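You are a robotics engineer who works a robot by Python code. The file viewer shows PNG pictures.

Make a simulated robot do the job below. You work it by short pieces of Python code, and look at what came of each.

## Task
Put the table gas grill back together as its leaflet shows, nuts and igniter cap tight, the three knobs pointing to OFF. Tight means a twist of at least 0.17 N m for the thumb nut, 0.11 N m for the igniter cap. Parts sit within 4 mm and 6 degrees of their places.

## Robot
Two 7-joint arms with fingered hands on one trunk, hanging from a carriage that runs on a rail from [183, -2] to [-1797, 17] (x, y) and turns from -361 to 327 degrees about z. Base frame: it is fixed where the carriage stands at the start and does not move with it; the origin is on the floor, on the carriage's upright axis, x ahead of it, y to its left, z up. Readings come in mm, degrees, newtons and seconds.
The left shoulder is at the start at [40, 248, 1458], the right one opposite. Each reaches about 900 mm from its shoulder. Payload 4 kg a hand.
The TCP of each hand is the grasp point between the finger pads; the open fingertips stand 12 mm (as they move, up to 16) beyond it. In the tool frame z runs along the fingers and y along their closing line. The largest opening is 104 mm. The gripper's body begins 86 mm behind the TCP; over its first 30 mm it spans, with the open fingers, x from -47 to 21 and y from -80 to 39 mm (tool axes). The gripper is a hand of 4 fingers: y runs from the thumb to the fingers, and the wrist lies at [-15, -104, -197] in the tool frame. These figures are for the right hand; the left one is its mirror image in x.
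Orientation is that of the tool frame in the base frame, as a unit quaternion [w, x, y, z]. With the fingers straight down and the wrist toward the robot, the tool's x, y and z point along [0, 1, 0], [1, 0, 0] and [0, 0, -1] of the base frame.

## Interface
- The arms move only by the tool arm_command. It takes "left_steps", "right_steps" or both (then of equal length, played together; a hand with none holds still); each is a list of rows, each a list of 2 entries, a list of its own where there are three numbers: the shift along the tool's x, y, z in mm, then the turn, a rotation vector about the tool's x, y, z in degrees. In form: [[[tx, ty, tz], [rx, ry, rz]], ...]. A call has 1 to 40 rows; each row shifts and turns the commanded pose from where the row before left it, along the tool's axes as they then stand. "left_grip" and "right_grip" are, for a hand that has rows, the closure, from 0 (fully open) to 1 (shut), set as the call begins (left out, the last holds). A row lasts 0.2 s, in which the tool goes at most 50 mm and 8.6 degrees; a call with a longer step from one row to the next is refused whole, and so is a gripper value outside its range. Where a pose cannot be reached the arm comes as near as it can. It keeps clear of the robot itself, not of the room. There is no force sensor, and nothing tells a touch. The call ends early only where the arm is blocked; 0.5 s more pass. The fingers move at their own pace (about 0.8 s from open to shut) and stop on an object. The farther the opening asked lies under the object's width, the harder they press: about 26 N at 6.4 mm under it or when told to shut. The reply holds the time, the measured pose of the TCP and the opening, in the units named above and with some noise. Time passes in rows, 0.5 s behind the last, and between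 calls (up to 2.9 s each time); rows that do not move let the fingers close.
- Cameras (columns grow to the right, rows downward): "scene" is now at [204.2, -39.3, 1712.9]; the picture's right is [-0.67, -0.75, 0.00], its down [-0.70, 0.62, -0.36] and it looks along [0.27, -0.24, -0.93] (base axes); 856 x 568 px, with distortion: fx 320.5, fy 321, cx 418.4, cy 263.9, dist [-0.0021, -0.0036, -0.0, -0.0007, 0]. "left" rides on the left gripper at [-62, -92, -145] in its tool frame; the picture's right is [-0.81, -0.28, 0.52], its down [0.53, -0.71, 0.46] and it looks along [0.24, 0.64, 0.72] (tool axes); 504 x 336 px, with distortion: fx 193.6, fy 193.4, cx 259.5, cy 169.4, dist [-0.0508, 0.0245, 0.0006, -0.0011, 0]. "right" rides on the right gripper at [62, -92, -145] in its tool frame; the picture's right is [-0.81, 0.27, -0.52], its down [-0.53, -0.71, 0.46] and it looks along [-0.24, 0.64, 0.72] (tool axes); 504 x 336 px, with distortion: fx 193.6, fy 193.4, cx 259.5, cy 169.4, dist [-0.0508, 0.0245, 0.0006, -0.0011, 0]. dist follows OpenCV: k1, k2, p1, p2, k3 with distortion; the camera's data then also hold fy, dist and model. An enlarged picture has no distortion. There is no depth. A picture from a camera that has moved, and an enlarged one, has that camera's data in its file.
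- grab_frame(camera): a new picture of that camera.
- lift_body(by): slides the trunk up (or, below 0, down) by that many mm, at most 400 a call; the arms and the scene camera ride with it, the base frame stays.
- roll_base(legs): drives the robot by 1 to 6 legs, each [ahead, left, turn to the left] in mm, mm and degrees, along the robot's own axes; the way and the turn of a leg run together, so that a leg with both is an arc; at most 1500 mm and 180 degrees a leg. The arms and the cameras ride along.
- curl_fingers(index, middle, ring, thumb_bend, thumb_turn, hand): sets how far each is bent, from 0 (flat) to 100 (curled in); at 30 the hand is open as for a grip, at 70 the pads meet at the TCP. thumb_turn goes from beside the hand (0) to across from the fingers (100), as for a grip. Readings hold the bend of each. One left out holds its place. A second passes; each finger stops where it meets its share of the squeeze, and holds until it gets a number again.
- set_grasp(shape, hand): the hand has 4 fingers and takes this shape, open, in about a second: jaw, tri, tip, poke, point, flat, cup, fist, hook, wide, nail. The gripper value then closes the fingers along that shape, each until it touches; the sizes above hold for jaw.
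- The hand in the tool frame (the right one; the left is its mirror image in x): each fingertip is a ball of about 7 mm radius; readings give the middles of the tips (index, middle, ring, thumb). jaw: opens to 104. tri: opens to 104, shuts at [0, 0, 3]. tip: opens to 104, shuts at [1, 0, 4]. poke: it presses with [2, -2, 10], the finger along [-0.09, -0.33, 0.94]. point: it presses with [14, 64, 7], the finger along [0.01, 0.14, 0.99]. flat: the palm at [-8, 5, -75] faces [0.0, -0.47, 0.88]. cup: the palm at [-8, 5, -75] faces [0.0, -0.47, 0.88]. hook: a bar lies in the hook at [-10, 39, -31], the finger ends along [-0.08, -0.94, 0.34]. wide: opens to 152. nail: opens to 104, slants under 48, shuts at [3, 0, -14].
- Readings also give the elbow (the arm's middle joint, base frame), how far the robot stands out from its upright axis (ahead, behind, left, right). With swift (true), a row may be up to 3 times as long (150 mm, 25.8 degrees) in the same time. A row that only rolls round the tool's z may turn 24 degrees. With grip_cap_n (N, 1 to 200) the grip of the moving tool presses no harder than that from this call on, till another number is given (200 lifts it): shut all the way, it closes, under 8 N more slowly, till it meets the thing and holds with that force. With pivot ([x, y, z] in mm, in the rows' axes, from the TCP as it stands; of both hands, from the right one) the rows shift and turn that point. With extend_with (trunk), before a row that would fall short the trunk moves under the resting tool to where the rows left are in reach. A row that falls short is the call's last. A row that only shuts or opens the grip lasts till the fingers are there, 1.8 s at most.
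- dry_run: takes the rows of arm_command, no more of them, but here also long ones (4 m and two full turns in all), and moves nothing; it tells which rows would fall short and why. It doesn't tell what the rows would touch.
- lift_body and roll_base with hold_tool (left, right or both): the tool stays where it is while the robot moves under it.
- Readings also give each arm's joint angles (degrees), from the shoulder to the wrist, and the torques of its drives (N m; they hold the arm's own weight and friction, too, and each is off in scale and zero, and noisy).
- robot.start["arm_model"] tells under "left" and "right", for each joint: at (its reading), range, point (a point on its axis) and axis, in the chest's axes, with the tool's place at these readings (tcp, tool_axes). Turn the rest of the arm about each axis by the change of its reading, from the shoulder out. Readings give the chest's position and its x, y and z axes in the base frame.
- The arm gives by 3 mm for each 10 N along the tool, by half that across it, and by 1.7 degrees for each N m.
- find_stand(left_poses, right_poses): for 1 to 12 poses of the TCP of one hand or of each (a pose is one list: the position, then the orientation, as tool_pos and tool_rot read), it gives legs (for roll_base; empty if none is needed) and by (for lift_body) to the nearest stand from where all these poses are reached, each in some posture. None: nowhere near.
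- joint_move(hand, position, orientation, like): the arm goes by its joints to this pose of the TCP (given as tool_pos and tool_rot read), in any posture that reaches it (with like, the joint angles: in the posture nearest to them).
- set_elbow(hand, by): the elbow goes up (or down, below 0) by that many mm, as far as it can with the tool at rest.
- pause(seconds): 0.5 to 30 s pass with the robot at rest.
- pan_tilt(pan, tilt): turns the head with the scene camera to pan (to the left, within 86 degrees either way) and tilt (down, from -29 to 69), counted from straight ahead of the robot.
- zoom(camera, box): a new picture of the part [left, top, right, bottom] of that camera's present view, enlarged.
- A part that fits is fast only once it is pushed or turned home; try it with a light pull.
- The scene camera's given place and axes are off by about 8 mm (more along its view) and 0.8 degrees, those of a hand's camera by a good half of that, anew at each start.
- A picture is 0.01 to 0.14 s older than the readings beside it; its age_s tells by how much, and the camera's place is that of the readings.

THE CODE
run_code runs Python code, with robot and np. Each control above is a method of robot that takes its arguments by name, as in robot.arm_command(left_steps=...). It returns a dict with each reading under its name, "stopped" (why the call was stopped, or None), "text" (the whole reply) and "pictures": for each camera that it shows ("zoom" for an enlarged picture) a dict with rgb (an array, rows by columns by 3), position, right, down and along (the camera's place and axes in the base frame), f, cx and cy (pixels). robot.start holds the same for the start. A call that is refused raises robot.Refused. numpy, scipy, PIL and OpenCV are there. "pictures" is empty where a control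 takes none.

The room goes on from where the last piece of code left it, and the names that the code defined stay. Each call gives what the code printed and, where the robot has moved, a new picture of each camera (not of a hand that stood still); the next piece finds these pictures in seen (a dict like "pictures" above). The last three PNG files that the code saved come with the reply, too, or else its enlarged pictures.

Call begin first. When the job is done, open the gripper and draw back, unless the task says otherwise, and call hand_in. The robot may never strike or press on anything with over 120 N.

Request:
begin()

```text
The code runs in /workdir/runs/start0.
time: 0.0
left_tool_pos: [457.4, -42.7, 1152.3]
left_tool_rot: [0.0, 0.707, 0.708, 0.0]
left_opening: 104.0
left_shape: jaw
left_bend: [30.0, 30.0, 30.0, 30.0, 97.0]
left_fingertips: [[-6.1, 57.9, 2.9], [10.8, 58.4, 4.4], [28.1, 60.0, 1.0], [-0.4, -58.9, 2.1]]
left_joint angles: [29.4, 5.0, -53.5, 111.6, -3.2, -103.1, 52.9]
left_joint torques: [11.04, -4.33, 3.29, 7.26, -0.24, 0.27, -0.05]
left_elbow: [214.1, 252.9, 1181.5]
right_tool_pos: [434.2, -464.4, 1239.3]
right_tool_rot: [0.0, 0.707, 0.707, 0.0]
right_opening: 104.0
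right_shape: jaw
right_bend: [30.0, 30.0, 30.0, 30.0, 97.0]
right_fingertips: [[6.6, 57.8, 3.1], [-10.9, 58.4, 4.0], [-28.1, 58.9, 0.1], [0.4, -59.4, 1.6]]
right_joint angles: [-8.6, 144.5, -31.1, 124.1, 62.6, 1.3, 71.6]
right_joint torques: [8.26, 10.24, 4.11, -4.98, 0.07, 0.37, 0.07]
right_elbow: [101.3, -450.6, 1706.6]
trunk travel left (down, up): [-580.0, 183.0]
robot x, y, heading: [-0.4, -0.6, 0.1]
stands out: [534.0, 94.0, 328.0, 540.0]
chest position: [-0.0, 0.0, 1458.0]
chest axes: [[1.0, 0.0, 0.0], [0.0, 1.0, 0.0], [0.0, 0.0, 1.0]]
head pan, tilt: [-41.7, 69.1]
at 0 s; pictures: scene, right, left
```

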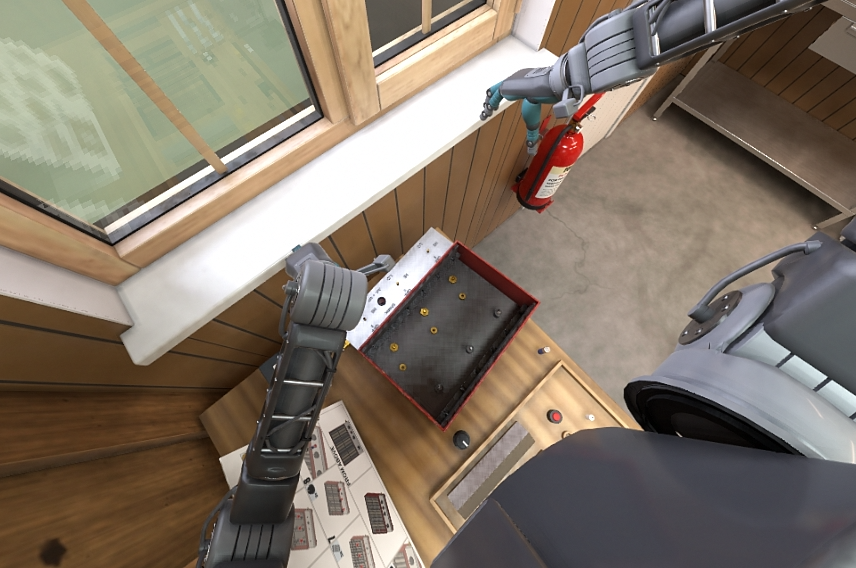

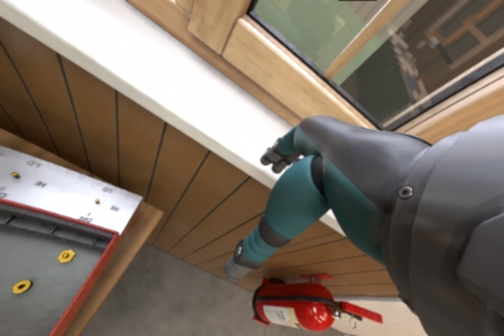

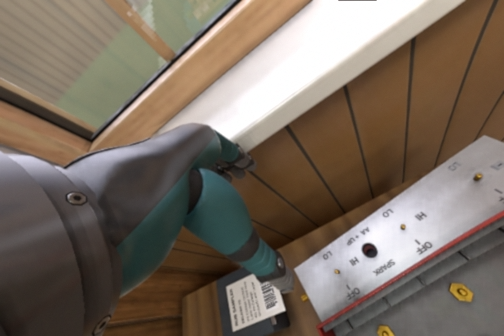

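```python
import json
s=robot.start
for k,v in s.items():
    if k=='pictures':
        for c,p in v.items():
            print(c,{kk:(vv.shape if kk=='rgb' else vv) for kk,vv in p.items()})
    elif k!='text': print(k,v)
r=robot.zoom(camera='scene',box=[210,390,440,568])
print(r['text'])
print({kk:(vv.shape if kk=='rgb' else vv) for kk,vv in r['pictures']['zoom'].items()})
r=robot.zoom(camera='scene',box=[330,210,650,520])
```

```text
stopped None
time 0.0
left_tool_pos [457.4, -42.7, 1152.3]
left_tool_rot [0.0, 0.707, 0.708, 0.0]
left_opening 104.0
left_shape jaw
left_bend [30.0, 30.0, 30.0, 30.0, 97.0]
left_fingertips [[-6.1, 57.9, 2.9], [10.8, 58.4, 4.4], [28.1, 60.0, 1.0], [-0.4, -58.9, 2.1]]
left_joint angles [29.4, 5.0, -53.5, 111.6, -3.2, -103.1, 52.9]
left_joint torques [11.04, -4.33, 3.29, 7.26, -0.24, 0.27, -0.05]
left_elbow [214.1, 252.9, 1181.5]
right_tool_pos [434.2, -464.4, 1239.3]
right_tool_rot [0.0, 0.707, 0.707, 0.0]
right_opening 104.0
right_shape jaw
right_bend [30.0, 30.0, 30.0, 30.0, 97.0]
right_fingertips [[6.6, 57.8, 3.1], [-10.9, 58.4, 4.0], [-28.1, 58.9, 0.1], [0.4, -59.4, 1.6]]
right_joint angles [-8.6, 144.5, -31.1, 124.1, 62.6, 1.3, 71.6]
right_joint torques [8.26, 10.24, 4.11, -4.98, 0.07, 0.37, 0.07]
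right_elbow [101.3, -450.6, 1706.6]
trunk travel left (down, up) [-580.0, 183.0]
robot x, y, heading [-0.4, -0.6, 0.1]
stands out [534.0, 94.0, 328.0, 540.0]
chest position [-0.0, 0.0, 1458.0]
chest axes [[1.0, 0.0, 0.0], [0.0, 1.0, 0.0], [0.0, 0.0, 1.0]]
head pan, tilt [-41.7, 69.1]
scene {'position': array([ 204.2,  -39.3, 1712.9]), 'right': array([-0.6651, -0.7467,  0.    ]), 'down': array([-0.6976,  0.6213, -0.3568]), 'along': array([ 0.2664, -0.2373, -0.9342]), 'f': 320.5, 'cx': 418.4, 'cy': 263.9, 'fy': 321.0, 'dist': array([-0.0021, -0.0036, -0.    , -0.0007,  0.    ]), 'model': 'radial', 'age_s': 0.02, 'rgb': (568, 856, 3)}
right {'position': array([ 343.4, -402.1, 1385.1]), 'right': array([ 0.2746, -0.8105,  0.5174]), 'down': array([-0.7137, -0.5325, -0.4553]), 'along': array([ 0.6445, -0.2442, -0.7246]), 'f': 193.6, 'cx': 259.5, 'cy': 169.4, 'fy': 193.4, 'dist': array([-0.0508,  0.0245,  0.0006, -0.0011,  0.    ]), 'model': 'radial', 'age_s': 0.038, 'rgb': (336, 504, 3)}
left {'position': array([ 366.8, -104.9, 1296.4]), 'right': array([-0.2757, -0.8105, -0.5168]), 'down': array([-0.7131,  0.5329, -0.4555]), 'along': array([ 0.6446,  0.243 , -0.7249]), 'f': 193.6, 'cx': 259.5, 'cy': 169.4, 'fy': 193.4, 'dist': array([-0.0508,  0.0245,  0.0006, -0.0011,  0.    ]), 'model': 'radial', 'age_s': 0.027, 'rgb': (336, 504, 3)}
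arm_model {'left': {'at': [29.43, 5.02, -53.51, 111.62, -3.2, -103.08, 52.89], 'range': [[-66.0, 170.0], [-23.0, 147.0], [-147.0, 147.0], [2.0, 144.0], [-164.0, 164.0], [-115.0, 115.0], [-172.0, 172.0]], 'point': [[40.0, 176.5, 0.0], [40.0, 248.3, 0.0], [87.6, 256.8, -84.4], [215.8, 252.0, -274.4], [273.6, 158.1, -236.5], [353.3, -27.6, -108.8], [386.4, -27.6, -152.7]], 'axis': [[0.0, -1.0, 0.0], [0.8709, 0.0, 0.4914], [-0.4895, -0.0875, 0.8676], [-0.6746, -0.5924, -0.4404], [-0.3333, 0.7768, -0.5344], [-0.6368, -0.6034, -0.4799], [-0.6018, -0.0001, 0.7986]], 'slides': [False, False, False, False, False, False, False], 'tcp': [457.7, -42.6, -306.0], 'tool_axes': [[-0.0001, 1.0, 0.0], [1.0, 0.0001, 0.0], [0.0, 0.0, -1.0]]}, 'right': {'at': [-8.58, 144.5, -31.1, 124.11, 62.62, 1.33, 71.62], 'range': [[-66.0, 170.0], [-23.0, 147.0], [-147.0, 147.0], [2.0, 144.0], [-164.0, 164.0], [-115.0, 115.0], [-172.0, 172.0]], 'point': [[40.0, -176.5, 0.0], [40.0, -248.3, 0.0], [51.8, -304.8, 78.4], [104.1, -449.6, 248.2], [188.0, -474.2, 171.1], [330.5, -479.6, -20.8], [363.6, -479.7, -64.8]], 'axis': [[0.0, -1.0, 0.0], [-0.9888, 0.0, 0.1492], [0.1215, -0.5807, 0.805], [0.585, 0.6971, 0.4145], [0.5958, -0.0226, -0.8028], [0.7576, -0.3157, 0.5712], [0.6018, -0.0006, -0.7986]], 'slides': [False, False, False, False, False, False, False], 'tcp': [434.9, -464.7, -218.1], 'tool_axes': [[0.0007, 1.0, -0.0002], [1.0, -0.0007, 0.0], [0.0, -0.0002, -1.0]]}}
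3.15 times; it has an f, cx and cy of its own
{'position': array([ 204.2,  -39.3, 1712.9]), 'right': array([-0.6651, -0.7467,  0.    ]), 'down': array([-0.6976,  0.6213, -0.3568]), 'along': array([ 0.2664, -0.2373, -0.9342]), 'f': 1010.6, 'cx': 724.1, 'cy': -397.0, 'age_s': 0.02, 'rgb': (569, 856, 3)}
at 0 s; pictures: 002_zoom.png, 003_zoom.png
```

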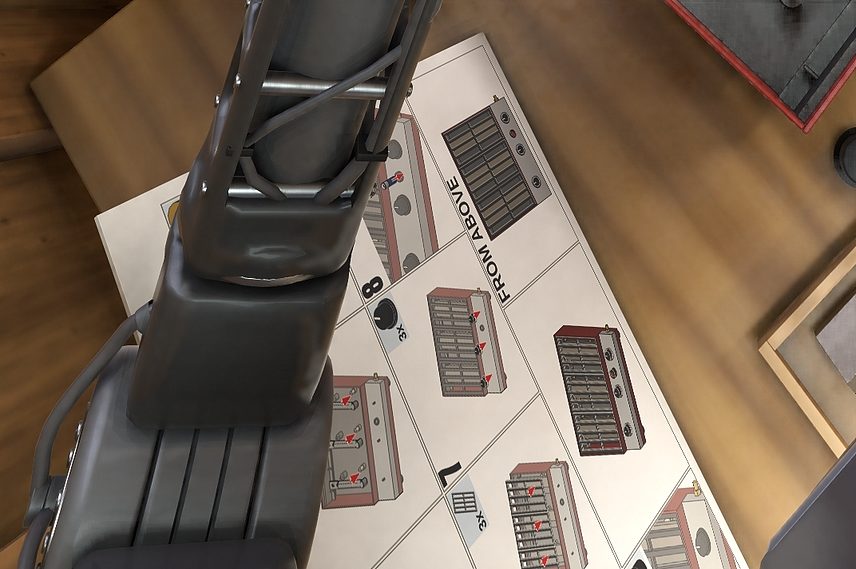

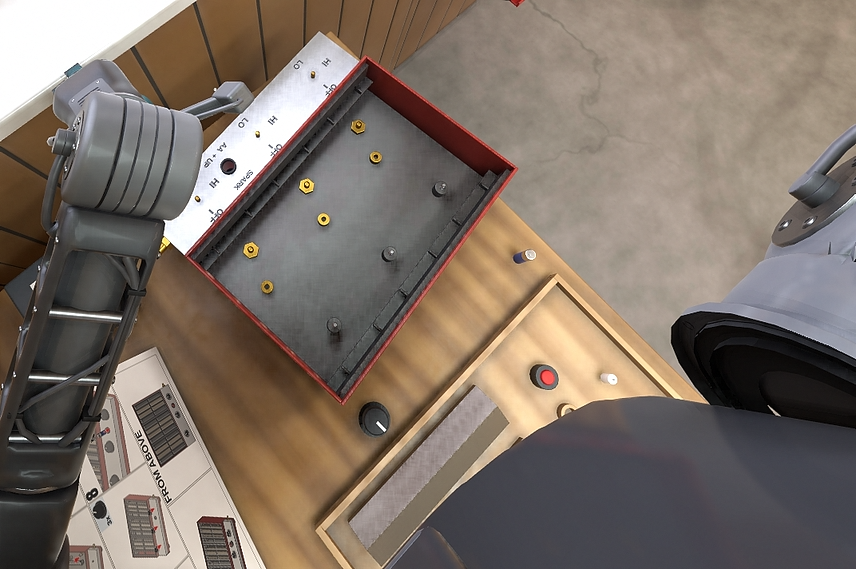

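```python
from PIL import Image
import cv2
def save(img,name):
    Image.fromarray(np.asarray(img).astype(np.uint8)).save(name)
shots={}
for i,(p,t) in enumerate([(0,69),(60,60),(-80,45)]):
    r=robot.pan_tilt(pan=p,tilt=t)
    print(list(r['pictures'].keys()))
    g=r['pictures'].get('scene') or robot.grab_frame(camera='scene')['pictures']['scene']
    shots[i]=g
    save(g['rgb'],f's{i}.png')
```

```text
[]
[]
[]
at 6 s; pictures: scene, s0.png, s1.png, s2.png
```

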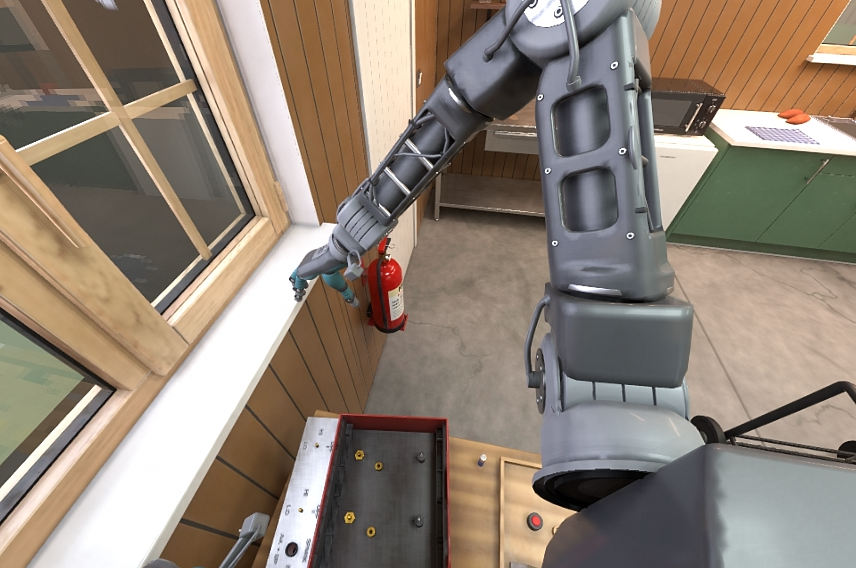

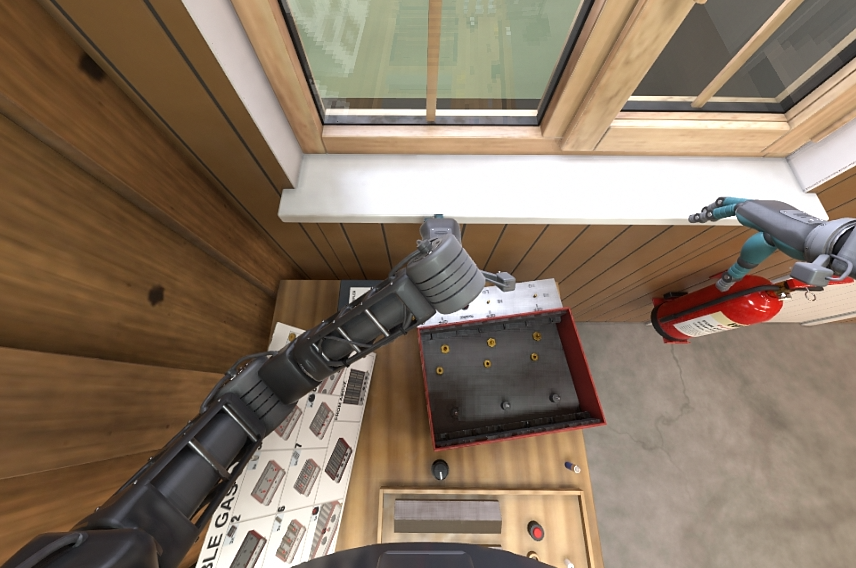

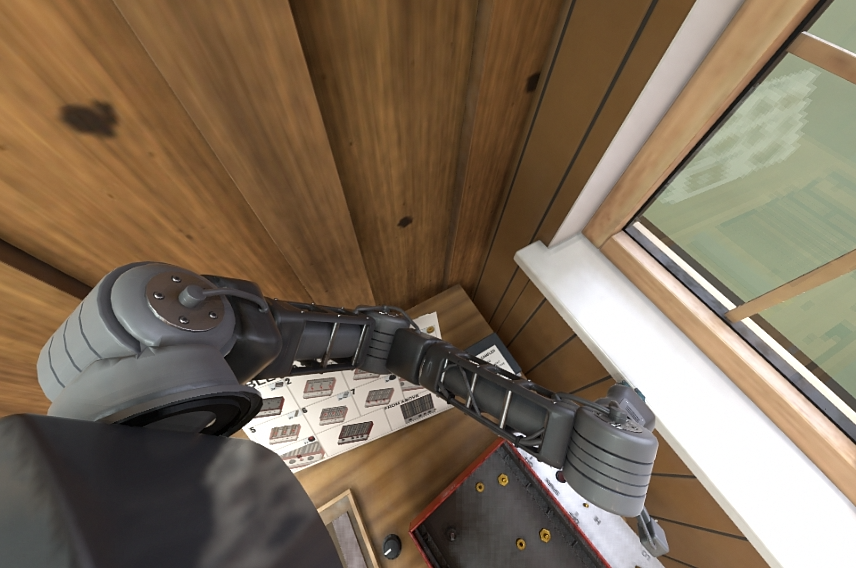

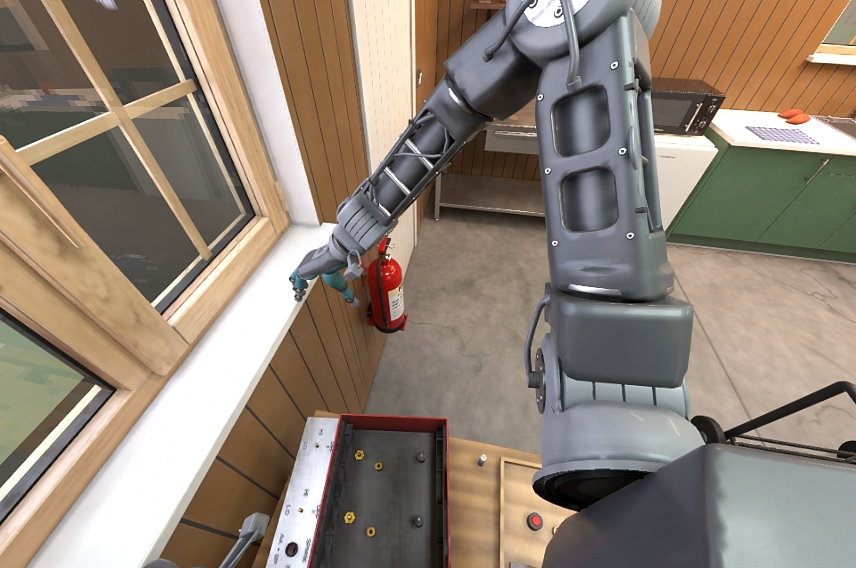

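```python
robot.pan_tilt(pan=0,tilt=69)
r=robot.roll_base(legs=[[-450,0,0]])
print(r['text'])
```

```text
time: 10.7
left_tool_pos: [15.0, -39.7, 1152.7]
left_tool_rot: [0.0, 0.707, 0.707, 0.0]
left_opening: 104.0
left_shape: jaw
left_bend: [30.0, 30.0, 30.0, 30.0, 97.0]
left_fingertips: [[-6.1, 57.9, 2.9], [10.8, 58.4, 4.4], [28.1, 60.0, 1.0], [-0.4, -58.9, 2.1]]
left_joint angles: [29.4, 5.0, -53.5, 111.6, -3.2, -103.1, 52.9]
left_joint torques: [10.59, -4.64, 3.88, 7.02, -0.23, 0.26, -0.03]
left_elbow: [-224.4, 257.6, 1185.8]
right_tool_pos: [-8.9, -460.5, 1240.0]
right_tool_rot: [0.0, 0.707, 0.707, 0.0]
right_opening: 104.0
right_shape: jaw
right_bend: [30.0, 30.0, 30.0, 30.0, 97.0]
right_fingertips: [[6.6, 57.8, 3.1], [-10.9, 58.4, 4.0], [-28.1, 58.9, 0.1], [0.4, -59.4, 1.6]]
right_joint angles: [-8.6, 144.5, -31.1, 124.1, 62.6, 1.3, 71.6]
right_joint torques: [7.79, 10.0, 3.91, -5.22, 0.05, 0.44, 0.13]
right_elbow: [-340.0, -445.9, 1706.3]
trunk travel left (down, up): [-580.0, 183.0]
robot x, y, heading: [-442.6, 1.3, -0.2]
stands out: [534.0, 94.0, 328.0, 540.0]
chest position: [-443.7, 4.3, 1457.4]
chest axes: [[1.0, -0.0015, 0.0001], [0.0015, 1.0, -0.0001], [-0.0001, 0.0001, 1.0]]
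head pan, tilt: [0.0, 68.8]
at 11 s; pictures: scene, right, left
```

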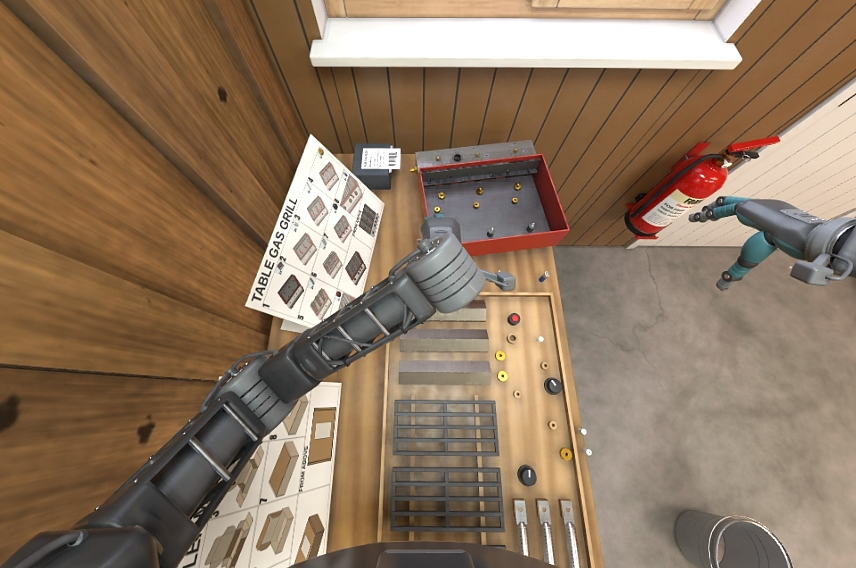

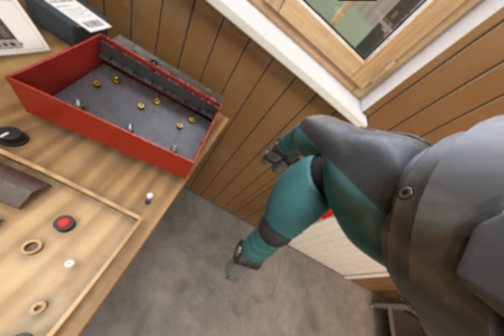

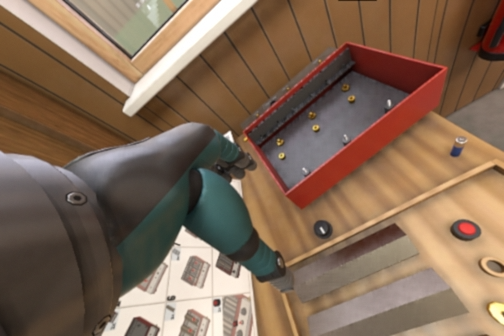

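```python
r=robot.zoom(camera='scene',box=[240,125,400,335])
r=robot.zoom(camera='scene',box=[280,130,400,240])
r=robot.zoom(camera='scene',box=[470,260,620,500])
```

```text
at 11 s; pictures: 014_zoom.png, 015_zoom.png, 016_zoom.png
```

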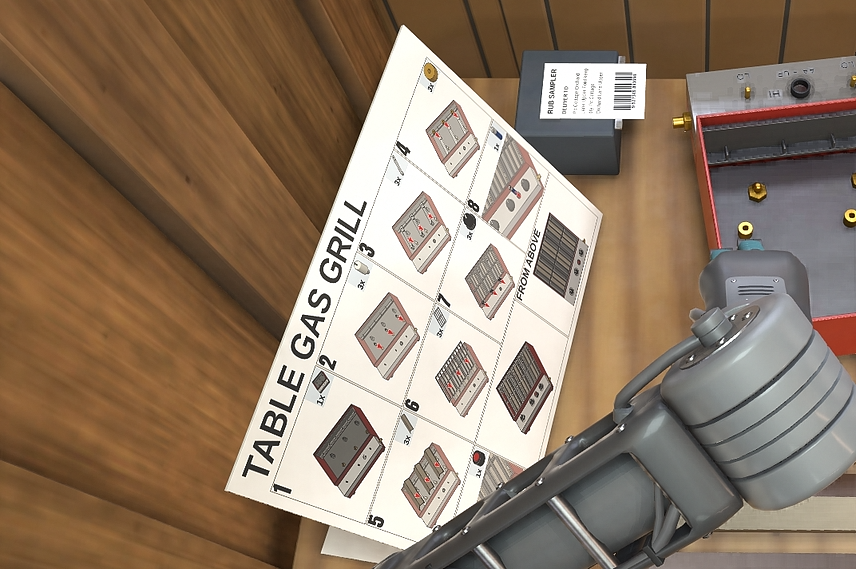

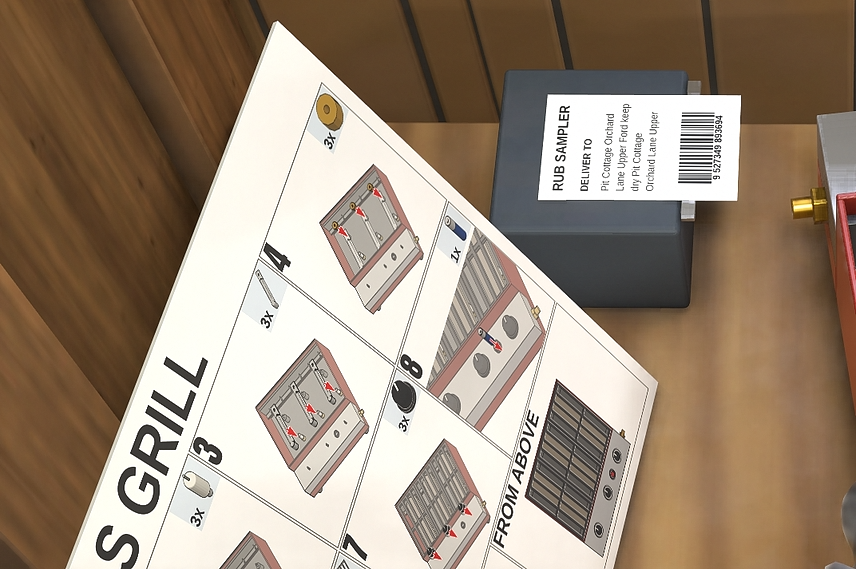

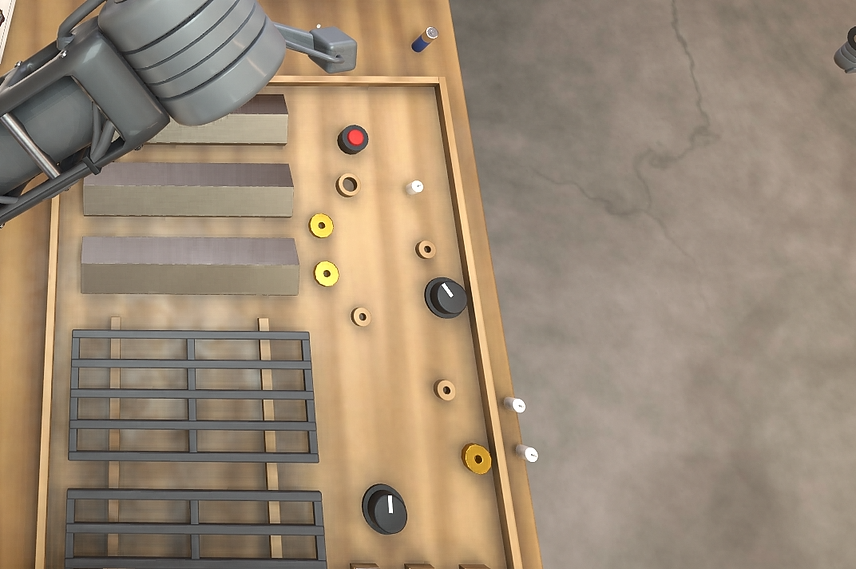

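```python
from scipy.spatial.transform import Rotation as Rot
np.set_printoptions(precision=1,suppress=True,linewidth=160)
def q2R(q): return Rot.from_quat([q[1],q[2],q[3],q[0]]).as_matrix()
def R2q(R):
    x,y,z,w=Rot.from_matrix(R).as_quat(); return [float(w),float(x),float(y),float(z)]
def Kof(p): return np.array([[p['f'],0,p['cx']],[0,p.get('fy',p['f']),p['cy']],[0,0,1.]])
def camR(p):
    M=np.array([p['right'],p['down'],p['along']]).T
    u,_,vt=np.linalg.svd(M); return u@vt
def ray(p,uv):
    d=np.array(p.get('dist',np.zeros(5)),float)
    n=cv2.undistortPoints(np.array([[uv]],float),Kof(p),d)[0,0]
    v=camR(p)@np.array([n[0],n[1],1.]); return np.array(p['position'],float),v/np.linalg.norm(v)
def onz(p,uv,z):
    o,v=ray(p,uv); return o+v*(z-o[2])/v[2]
def tri(*obs):
    A=np.zeros((3,3));b=np.zeros(3);rs=[]
    for p,uv in obs:
        o,v=ray(p,uv);M=np.eye(3)-np.outer(v,v);A+=M;b+=M@o;rs.append((o,M))
    x=np.linalg.solve(A,b)
    return x,np.array([np.linalg.norm(M@(x-o)) for o,M in rs])
def proj(p,X):
    X=np.atleast_2d(np.array(X,float));c=(X-np.array(p['position']))@camR(p)
    uv,_=cv2.projectPoints(c,np.zeros(3),np.zeros(3),Kof(p),np.array(p.get('dist',np.zeros(5)),float))
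    return uv[:,0,:] if len(X)>1 else uv[0,0]
A=shots[0];B=seen['scene']
for n,a,b in [('table FL',(281,280),(331,154)),('rim back right',(605,424),(569,231)),('rim front right',(569,308),(543,154)),('rim FL',(418,327),(418,167)),('cap',(536,531),(514,318)),('batt top',(576,469),(546,273)),('tray corner',(583,491),(553,293)),('sill',(279,217),(310,57)),('jet R',(537,336),(518,186)),('panel corner',(555,278),(532,141))]:
    print(n,*tri((A,a),(B,b)))
print('leaflet', onz(B,(247,306),1000))
```

```text
table FL [470.9 313.2 919.1] [41.8 41.8]
rim back right [ 152.1 -384.5  978.4] [1.1 1.1]
rim front right [ 396.  -351.9  978.7] [0.6 0.6]
rim FL [352.7   2.4 976.8] [1.6 1.6]
cap [ -54.9 -243.3  895.1] [1. 1.]
batt top [  60.1 -335.6  916.6] [1.9 1.9]
tray corner [  13.2 -356.6  888.9] [0.9 0.9]
sill [ 530.1  268.1 1168.3] [1.3 1.3]
jet R [ 343.7 -297.5  899.2] [0.4 0.4]
panel corner [ 485.6 -349.7  931.9] [2.4 2.4]
leaflet [ -48.   392.9 1000. ]
at 11 s; pictures: none, as the robot has not moved
```

```python
print('table corner',onz(A,(281,280),870),onz(A,(560,290),870))
print('leaflet TR',*tri((A,(276,323)),(B,(310,134))))
print('leaflet BR',*tri((A,(376,350)),(B,(384,203))))
print('wall base',onz(B,(273,320),870),onz(B,(268,350),870))
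print('table right edge',onz(B,(552,250),870),onz(B,(603,567),870))
C=shots[1]
print('wall knot',*tri((A,(156,295)),(B,(222,95)),(C,(405,221))))
S=robot.pause(seconds=0.5)
print([k for k in S.keys()])
```

```text
table corner [501.9 380.2 870. ] [ 472.3 -388.5  870. ]
leaflet TR [ 333.7  259.7 1123.1] [2.5 2.5]
leaflet BR [315.7 110.5 850. ] [0.3 0.3]
wall base [-53.8 387.8 870. ] [-130.8  388.2  870. ]
table right edge [ 146.3 -380.8  870. ] [-571.4 -379.7  870. ]
wall knot [ 368.4  427.7 1202.4] [5.9 1.9 5.9]
['stopped', 'text', 'time', 'left_tool_pos', 'left_tool_rot', 'left_opening', 'left_shape', 'left_bend', 'left_fingertips', 'left_joint angles', 'left_joint torques', 'left_elbow', 'right_tool_pos', 'right_tool_rot', 'right_opening', 'right_shape', 'right_bend', 'right_fingertips', 'right_joint angles', 'right_joint torques', 'right_elbow', 'trunk travel left (down, up)', 'robot x, y, heading', 'stands out', 'chest position', 'chest axes', 'head pan, tilt', 'pictures']
at 11 s; pictures: scene
```

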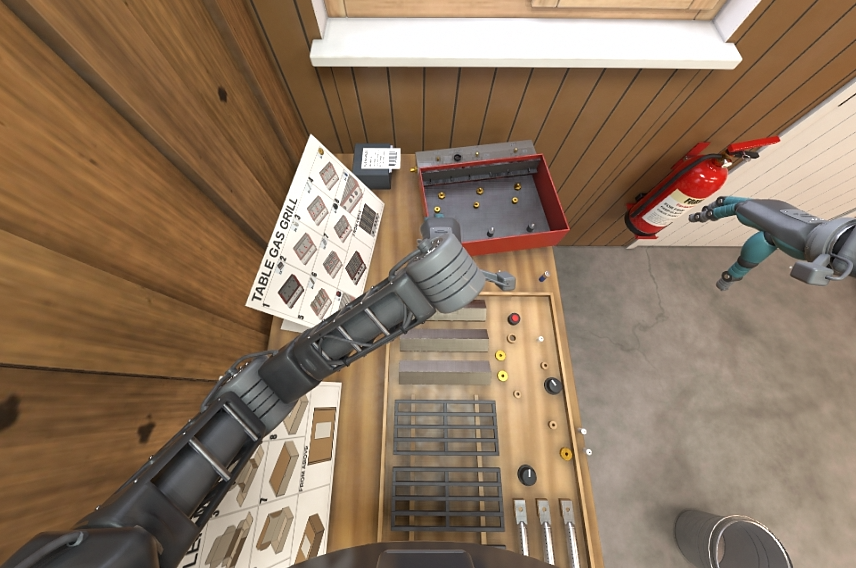

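```python
ST={}
def upd(r):
    for k,v in r.items():
        if k not in('pictures','text'): ST[k]=v
    return r
upd(S)
def pose(h): return np.array(ST[h+'_tool_pos'],float),q2R(ST[h+'_tool_rot'])
def rows_between(p0,R0,p1,R1,v=40,w=7.5,n=None):
    rv=Rot.from_matrix(R0.T@R1).as_rotvec()
    if n is None: n=int(max(1,np.ceil(np.linalg.norm(p1-p0)/v),np.ceil(np.degrees(np.linalg.norm(rv))/w)))
    rows=[];R=R0.copy();dR=Rot.from_rotvec(rv/n).as_matrix()
    for i in range(n):
        rows.append([(R.T@((p1-p0)/n)).tolist(),np.degrees(rv/n).tolist()]);R=R@dR
    return rows
RD=np.array([[0,1,0],[1,0,0],[0,0,-1.]]).T
def Rz(a): return Rot.from_euler('z',a,degrees=True).as_matrix()
def Rx(a): return Rot.from_euler('x',a,degrees=True).as_matrix()
def Ry(a): return Rot.from_euler('y',a,degrees=True).as_matrix()
p,R=pose('left')
r=robot.dry_run(left_steps=rows_between(p,R,p+[0,0,200],R))
print(r['text']); print(r.keys())
```

```text
every row is in reach
left fingertips at the last pose, as now bent (base frame): [[73.0, -45.0, 1349.0], [74.0, -28.0, 1348.0], [75.0, -11.0, 1352.0], [-44.0, -39.0, 1350.0]]
dict_keys(['stopped', 'text', 'every row is in reach', 'left fingertips at the last pose, as now bent (base frame)', 'pictures'])
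at 11 s; pictures: scene
```

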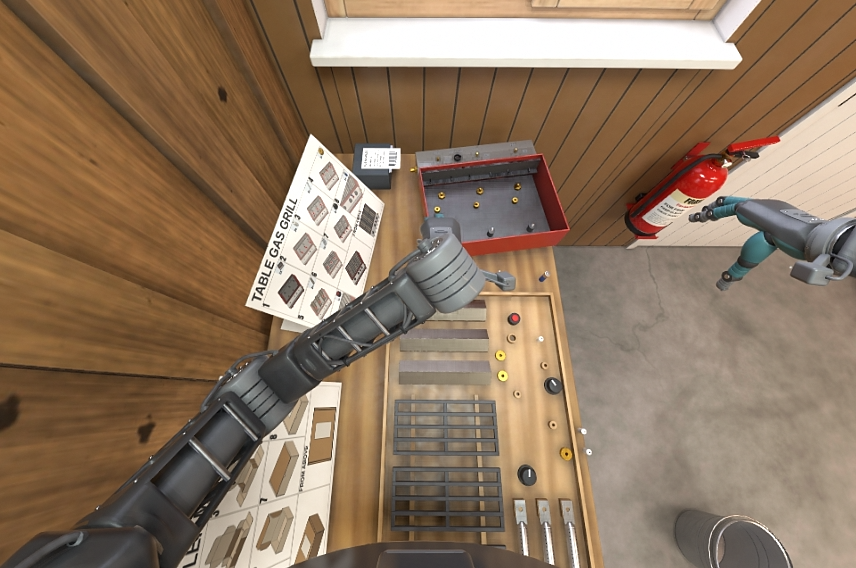

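```python
upd(robot.lift_body(by=100))
r=upd(robot.roll_base(legs=[[-330,0,0]]))
print(r['stopped'],ST['robot x, y, heading'],ST['left_elbow'])
```

```text
None [-769.5, 7.3, -0.4] [-555.5, 256.7, 1284.2]
at 15 s; pictures: scene, right, left
```

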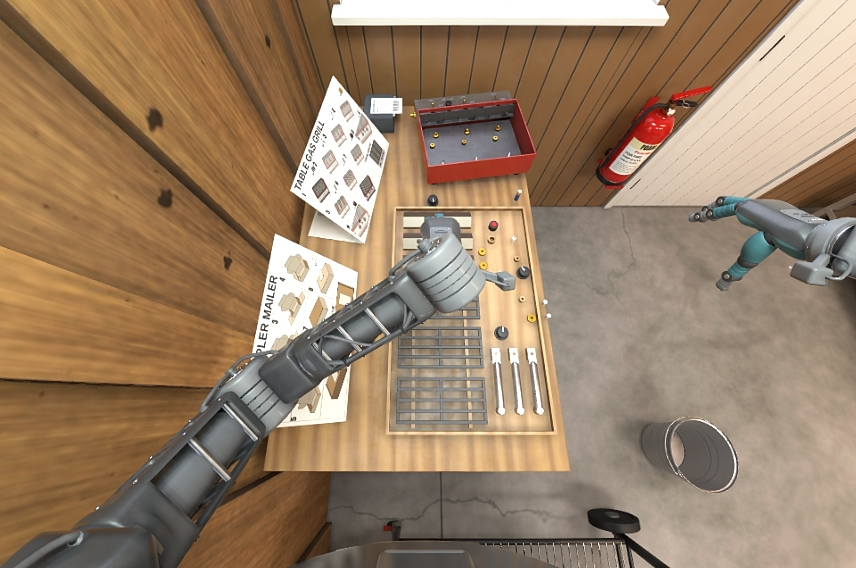

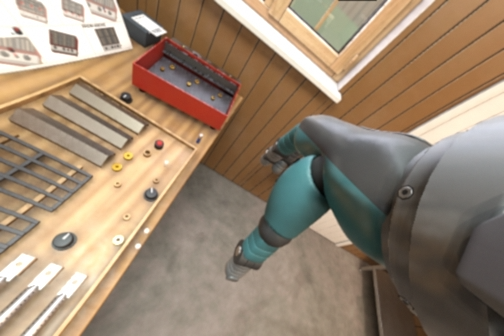

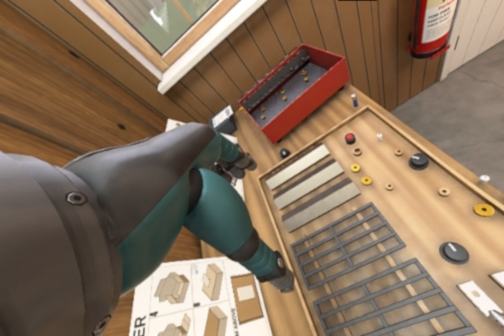

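```python
D=seen['scene']
ZD1=robot.zoom(camera='scene',box=[470,295,580,430])['pictures']['zoom']
ZD2=robot.zoom(camera='scene',box=[460,180,570,290])['pictures']['zoom']
ZD3=robot.zoom(camera='scene',box=[285,140,395,250])['pictures']['zoom']
```

```text
at 15 s; pictures: 024_zoom.png, 025_zoom.png, 026_zoom.png
```

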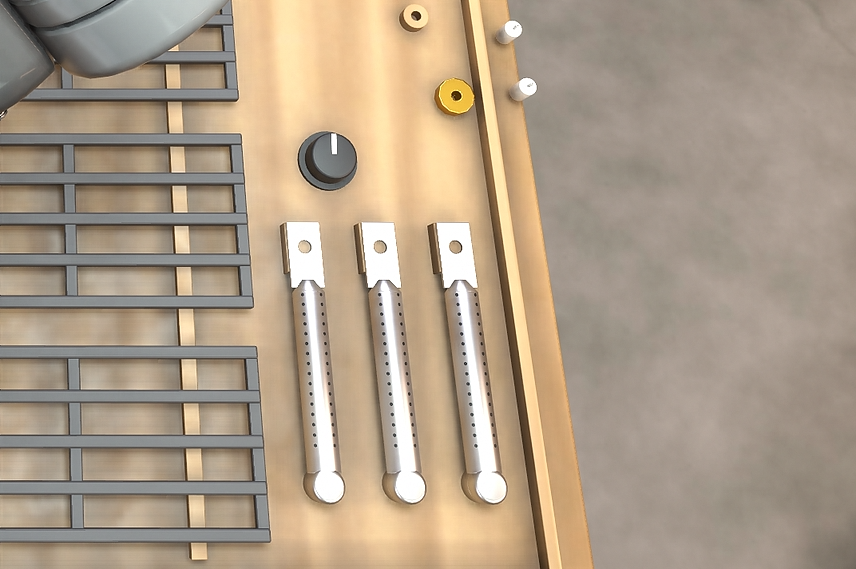

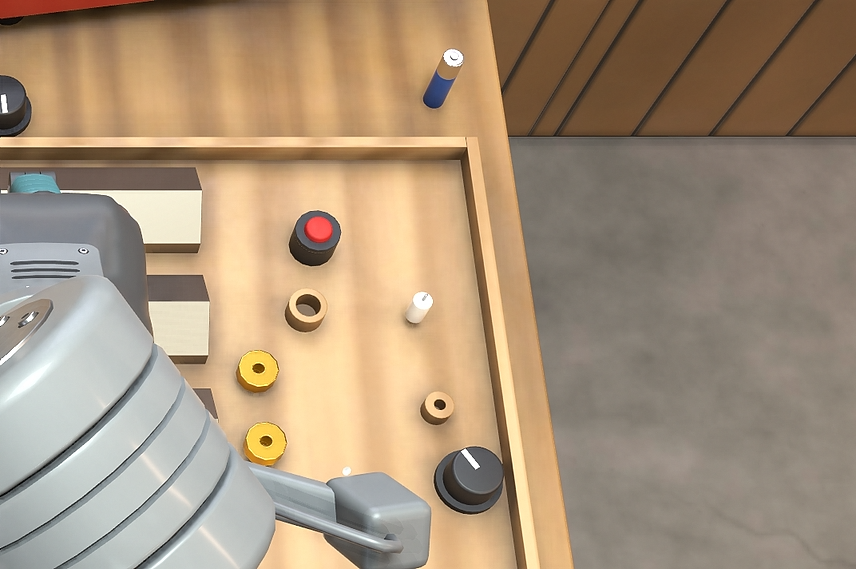

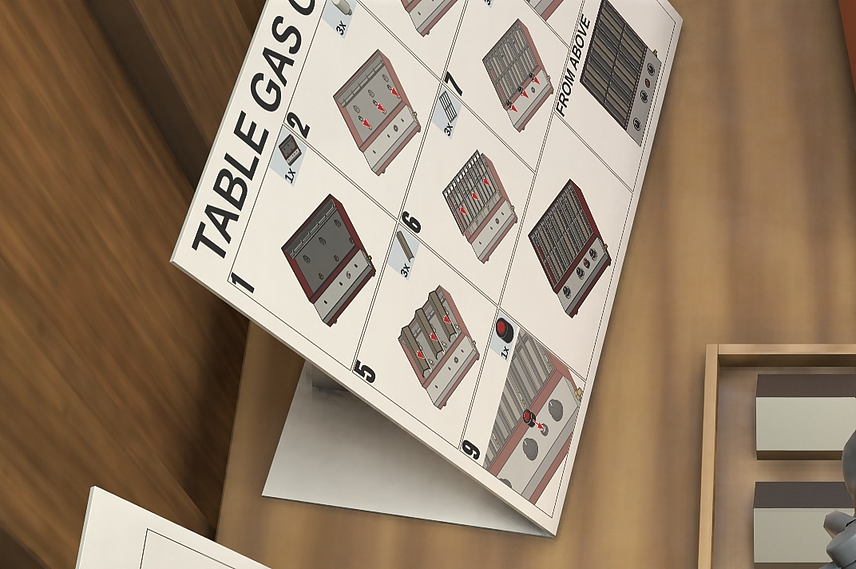

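```python
r=upd(robot.roll_base(legs=[[290,0,0]]))
upd(robot.pan_tilt(pan=35,tilt=60))
E=robot.grab_frame(camera='scene')['pictures']['scene']
cs={}
for n,b,d in [('TR',(310,134),(333,76)),('BR',(384,203),(389,140)),('TL',(246,306),(290,190))]:
    cs[n],e=tri((B,b),(D,d));print(n,cs[n],e)
cs['BL']=cs['TL']+cs['BR']-cs['TR']
print(cs['BL'],onz(D,(365,243),850))
print(proj(E,[cs[k] for k in('TL','TR','BR','BL')]))
```

```text
TR [ 353.8  264.5 1098.7] [2.8 2.8]
BR [292.5 105.3 887. ] [0.4 0.4]
TL [ -77.2  329.7 1118.2] [0.6 0.6]
[-138.5  170.4  906.5] [-102.9  177.7  850. ]
[[364.6 297.3]
 [475.7 201. ]
 [498.8 276.9]
 [406.5 376.1]]
at 19 s; pictures: scene, right, left
```

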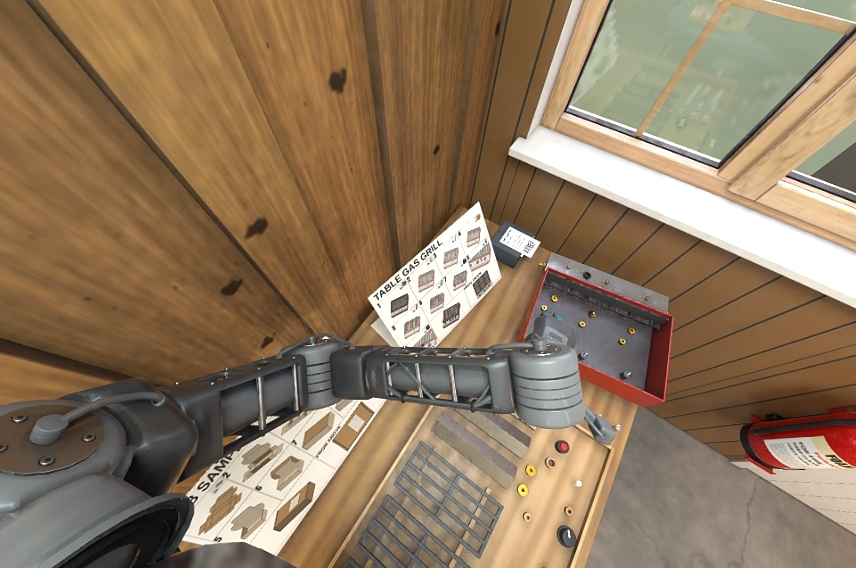

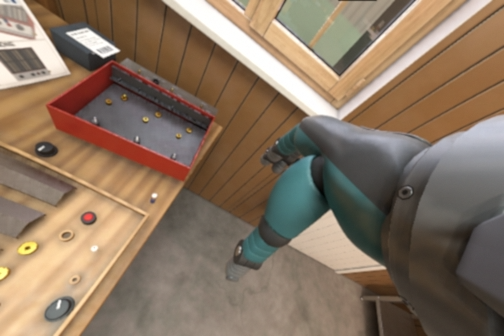

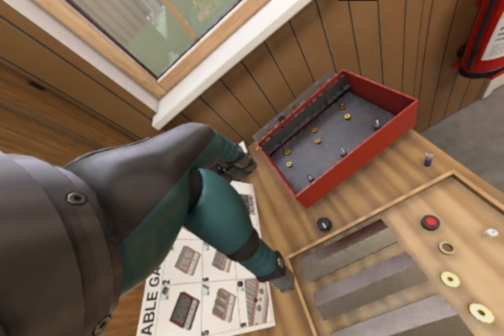

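```python
def zoomat(cam,uv,w=None):
    H,W=(568,856) if cam=='scene' else (336,504)
    if w is None: w=W/6
    h=w*H/W
    u=float(np.clip(uv[0],w/2,W-w/2));v=float(np.clip(uv[1],h/2,H-h/2))
    return robot.zoom(camera=cam,box=[u-w/2,v-h/2,u+w/2,v+h/2])['pictures']['zoom']
def rectify(p,O,ex,ey,wmm,hmm,s):
    xs,ys=np.meshgrid(np.arange(int(wmm*s))/s,np.arange(int(hmm*s))/s)
    P=np.array(O)+xs[...,None]*ex+ys[...,None]*ey
    c=(P-np.array(p['position']))@camR(p)
    x=c[...,0]/c[...,2];y=c[...,1]/c[...,2]
    d=np.array(p.get('dist',np.zeros(5)));r2=x*x+y*y;k=1+d[0]*r2+d[1]*r2*r2
    u=p['f']*(x*k+2*d[2]*x*y+d[3]*(r2+2*x*x))+p['cx'];v=p.get('fy',p['f'])*(y*k+d[2]*(r2+2*y*y)+2*d[3]*x*y)+p['cy']
    return cv2.remap(np.ascontiguousarray(p['rgb']),u.astype(np.float32),v.astype(np.float32),cv2.INTER_CUBIC)
ex=cs['TR']-cs['TL'];ex[2]=0;ex/=np.linalg.norm(ex)
ey=cs['BR']-cs['TR'];ey-=ex*(ex@ey);ey/=np.linalg.norm(ey)
Z1=zoomat('scene',(440,250));Z2=zoomat('scene',(430,305))
a=rectify(Z1,cs['TL']-20*ex,ex,ey,480,330,3.2);b=rectify(Z2,cs['TL']-20*ex,ex,ey,480,330,3.2)
m=np.where((b.sum(2)>0)[...,None]&(cv2.erode((b.sum(2)>0).astype(np.uint8),np.ones((9,9)))>0)[...,None],b,a)
save(m,'leaf.png')
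```

```text
at 19 s; pictures: leaf.png
```

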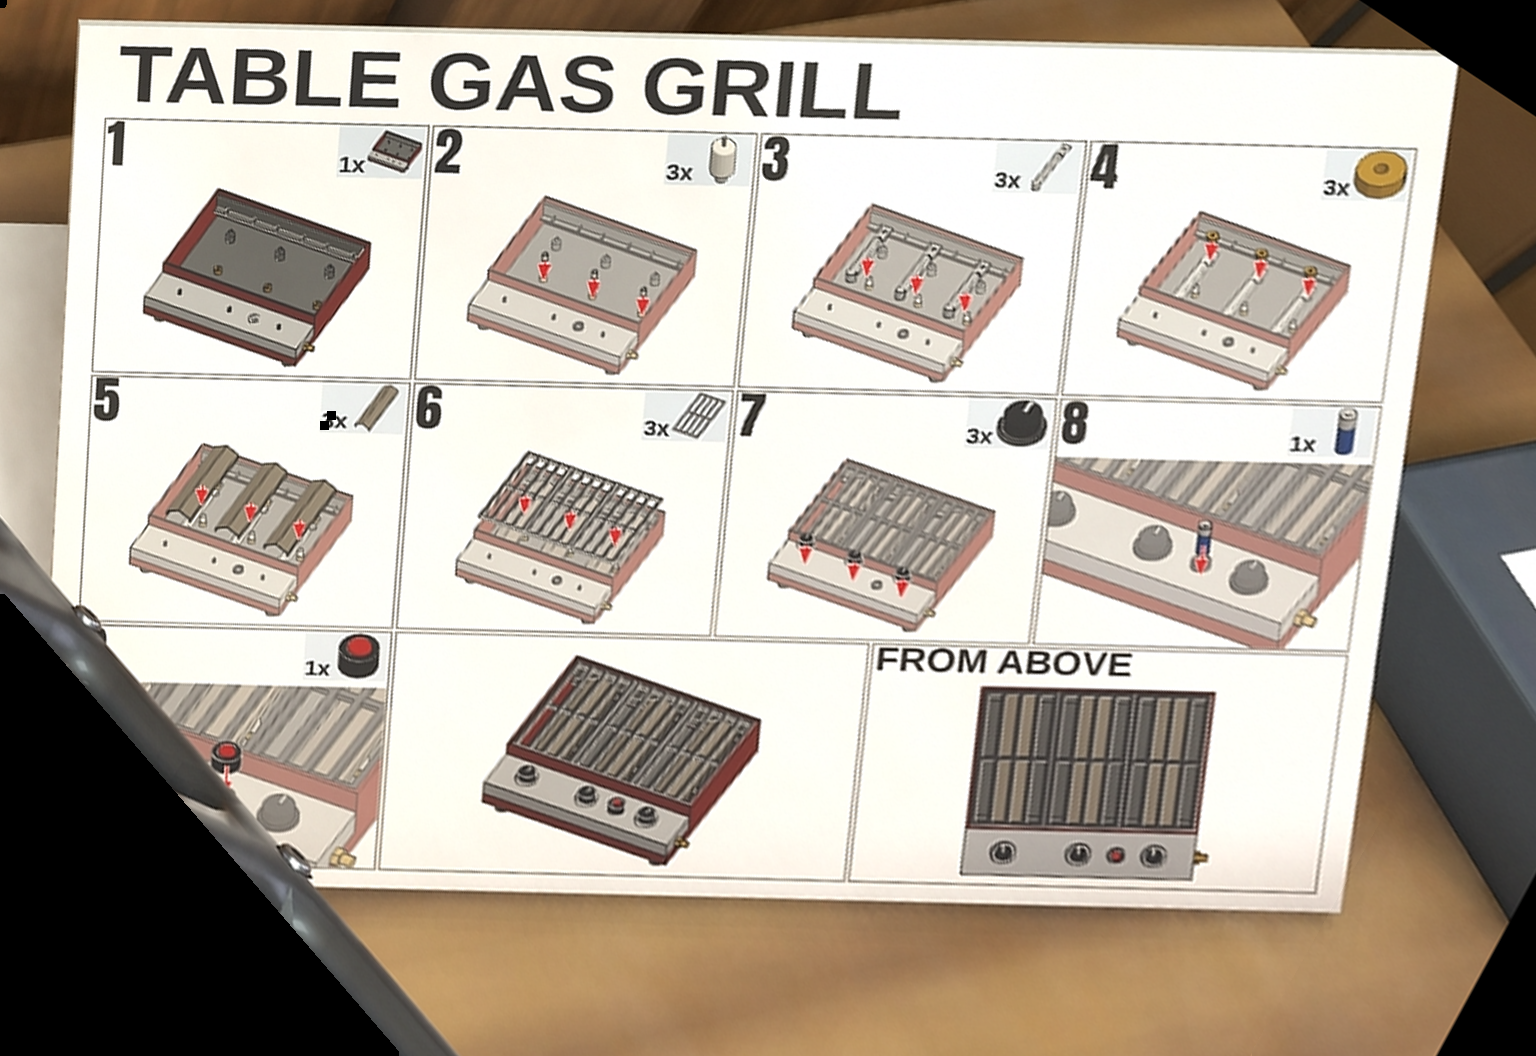

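```python
upd(robot.pan_tilt(pan=0,tilt=69))
CMD={h:pose(h) for h in('left','right')}
def act(h,rows,grip=None,**kw):
    a={h+'_steps':rows}
    if grip is not None: a[h+'_grip']=grip
    r=upd(robot.arm_command(**a,**kw))
    if r['stopped']: print('STOPPED:',r['stopped'])
    return r
def yawof(R): 
    y=R[:,1]; return np.degrees(np.arctan2(y[1],y[0]))
def RY(a): return Rz(a)@RD
p,R=pose('left')
c=np.array(ST['chest position'])
tp=c+[430,110,-270];tR=RY(-40)
rows=rows_between(p,R,tp,tR,n=8)
print(robot.dry_run(left_steps=rows)['text'])
for i in range(0,8,2):
    r=act('left',rows[i:i+2]);print(ST['left_tool_pos'],ST['left_elbow'],ST['left_joint angles'],ST['stands out'])
    if ST['left_elbow'][1]>320 or r['stopped']: break
print(r['text'])
```

```text
every row is in reach
left fingertips at the last pose, as now bent (base frame): [[-14.0, 72.0, 1285.0], [-2.0, 84.0, 1284.0], [9.0, 97.0, 1288.0], [-100.0, 152.0, 1286.0]]
[-33.7, -2.0, 1261.2] [-264.4, 312.0, 1290.5] [29.9, 15.2, -51.5, 120.1, 7.7, -99.1, 46.5] [528.0, 94.0, 384.0, 540.0]
[-40.0, 36.5, 1270.7] [-277.3, 363.6, 1298.2] [28.6, 24.0, -46.7, 126.4, 18.2, -94.0, 38.0] [521.0, 94.0, 436.0, 540.0]
time: 21.9
left_tool_pos: [-40.0, 36.5, 1270.7]
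left_tool_rot: [0.002, 0.821, 0.571, 0.002]
left_opening: 103.6
left_shape: jaw
left_bend: [30.0, 30.0, 30.0, 30.0, 97.0]
left_fingertips: [[-6.1, 57.9, 2.9], [10.8, 58.4, 4.4], [28.1, 60.0, 1.0], [-0.4, -58.9, 2.1]]
left_joint angles: [28.6, 24.0, -46.7, 126.4, 18.2, -94.0, 38.0]
left_joint torques: [10.36, -0.26, 4.88, 6.02, -0.1, 0.31, -0.03]
left_elbow: [-277.3, 363.6, 1298.2]
right_tool_pos: [-53.0, -464.5, 1341.0]
right_tool_rot: [0.0, 0.71, 0.704, 0.0]
right_opening: 104.0
right_shape: jaw
right_bend: [30.0, 30.0, 30.0, 30.0, 97.0]
right_fingertips: [[6.6, 57.8, 3.1], [-10.9, 58.4, 4.0], [-28.1, 58.9, 0.1], [0.4, -59.4, 1.6]]
right_joint angles: [-8.6, 144.4, -31.1, 124.1, 62.1, 1.3, 72.1]
right_joint torques: [8.64, 10.28, 4.51, -5.09, 0.07, 0.34, 0.07]
right_elbow: [-381.5, -446.1, 1803.8]
left joints allow a turn about the tool's z of: [230.0, -40.0]
trunk travel left (down, up): [-680.0, 83.0]
robot x, y, heading: [-484.8, 2.6, -0.7]
stands out: [521.0, 94.0, 436.0, 540.0]
chest position: [-484.1, 3.8, 1558.2]
chest axes: [[1.0, -0.0084, 0.0], [0.0084, 1.0, -0.0002], [0.0, 0.0002, 1.0]]
head pan, tilt: [-0.1, 68.8]
at 22 s; pictures: scene, left
```

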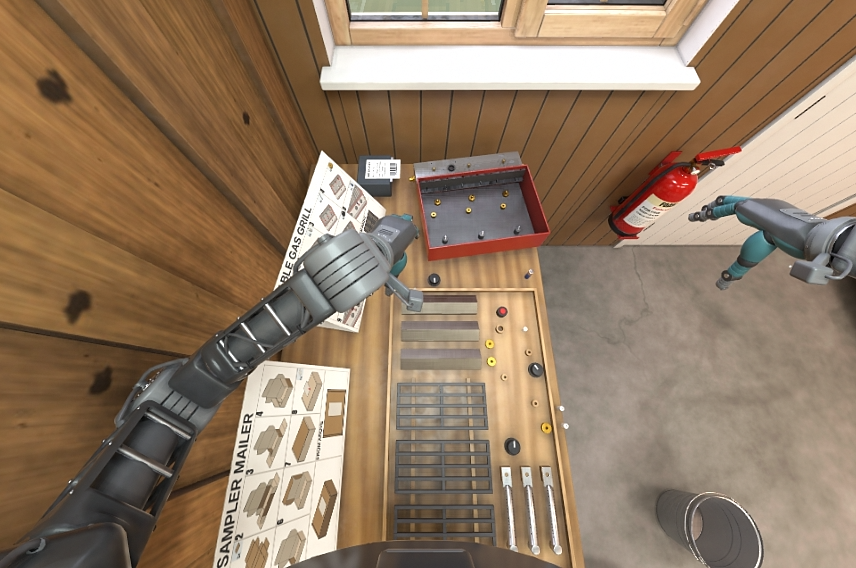

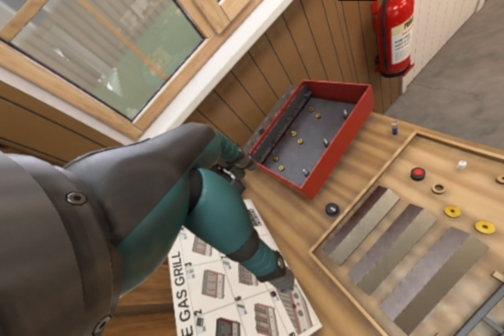

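```python
F=seen['scene']
r=upd(robot.set_elbow(hand='left',by=-40))
print(r['stopped'],ST['left_elbow'],ST['left_joint angles'],ST['stands out'],ST['left_joint torques'])
print('knot1',*tri((F,(246,118)),(B,(222,95)),(D,(268,42)),(E,(436,150))))
print('knot2',*tri((F,(78,306)),(D,(165,197)),(E,(256,227))))
print('knot3',*tri((F,(101,380)),(D,(228,260)),(E,(232,287))))
print('knot4',*tri((F,(52,86)),(D,(154,118)),(E,(338,79))))
```

```text
None [-316.5, 307.3, 1260.3] [18.1, 12.8, -37.0, 126.2, 8.5, -97.3, 24.4] [521.0, 94.0, 376.0, 540.0] [9.45, -0.82, 2.71, 7.6, 0.02, 0.63, -0.04]
knot1 [ 369.5  425.3 1196.9] [2.1 3.8 3.4 4.6]
knot2 [-111.8  633.  1187.6] [33.3 40.4 11.2]
knot3 [-266.7  451.1 1264. ] [50.7 91.2 40.9]
knot4 [-249.7  140.6 1717. ] [ 81.  153.8  75. ]
at 23 s; pictures: scene
```

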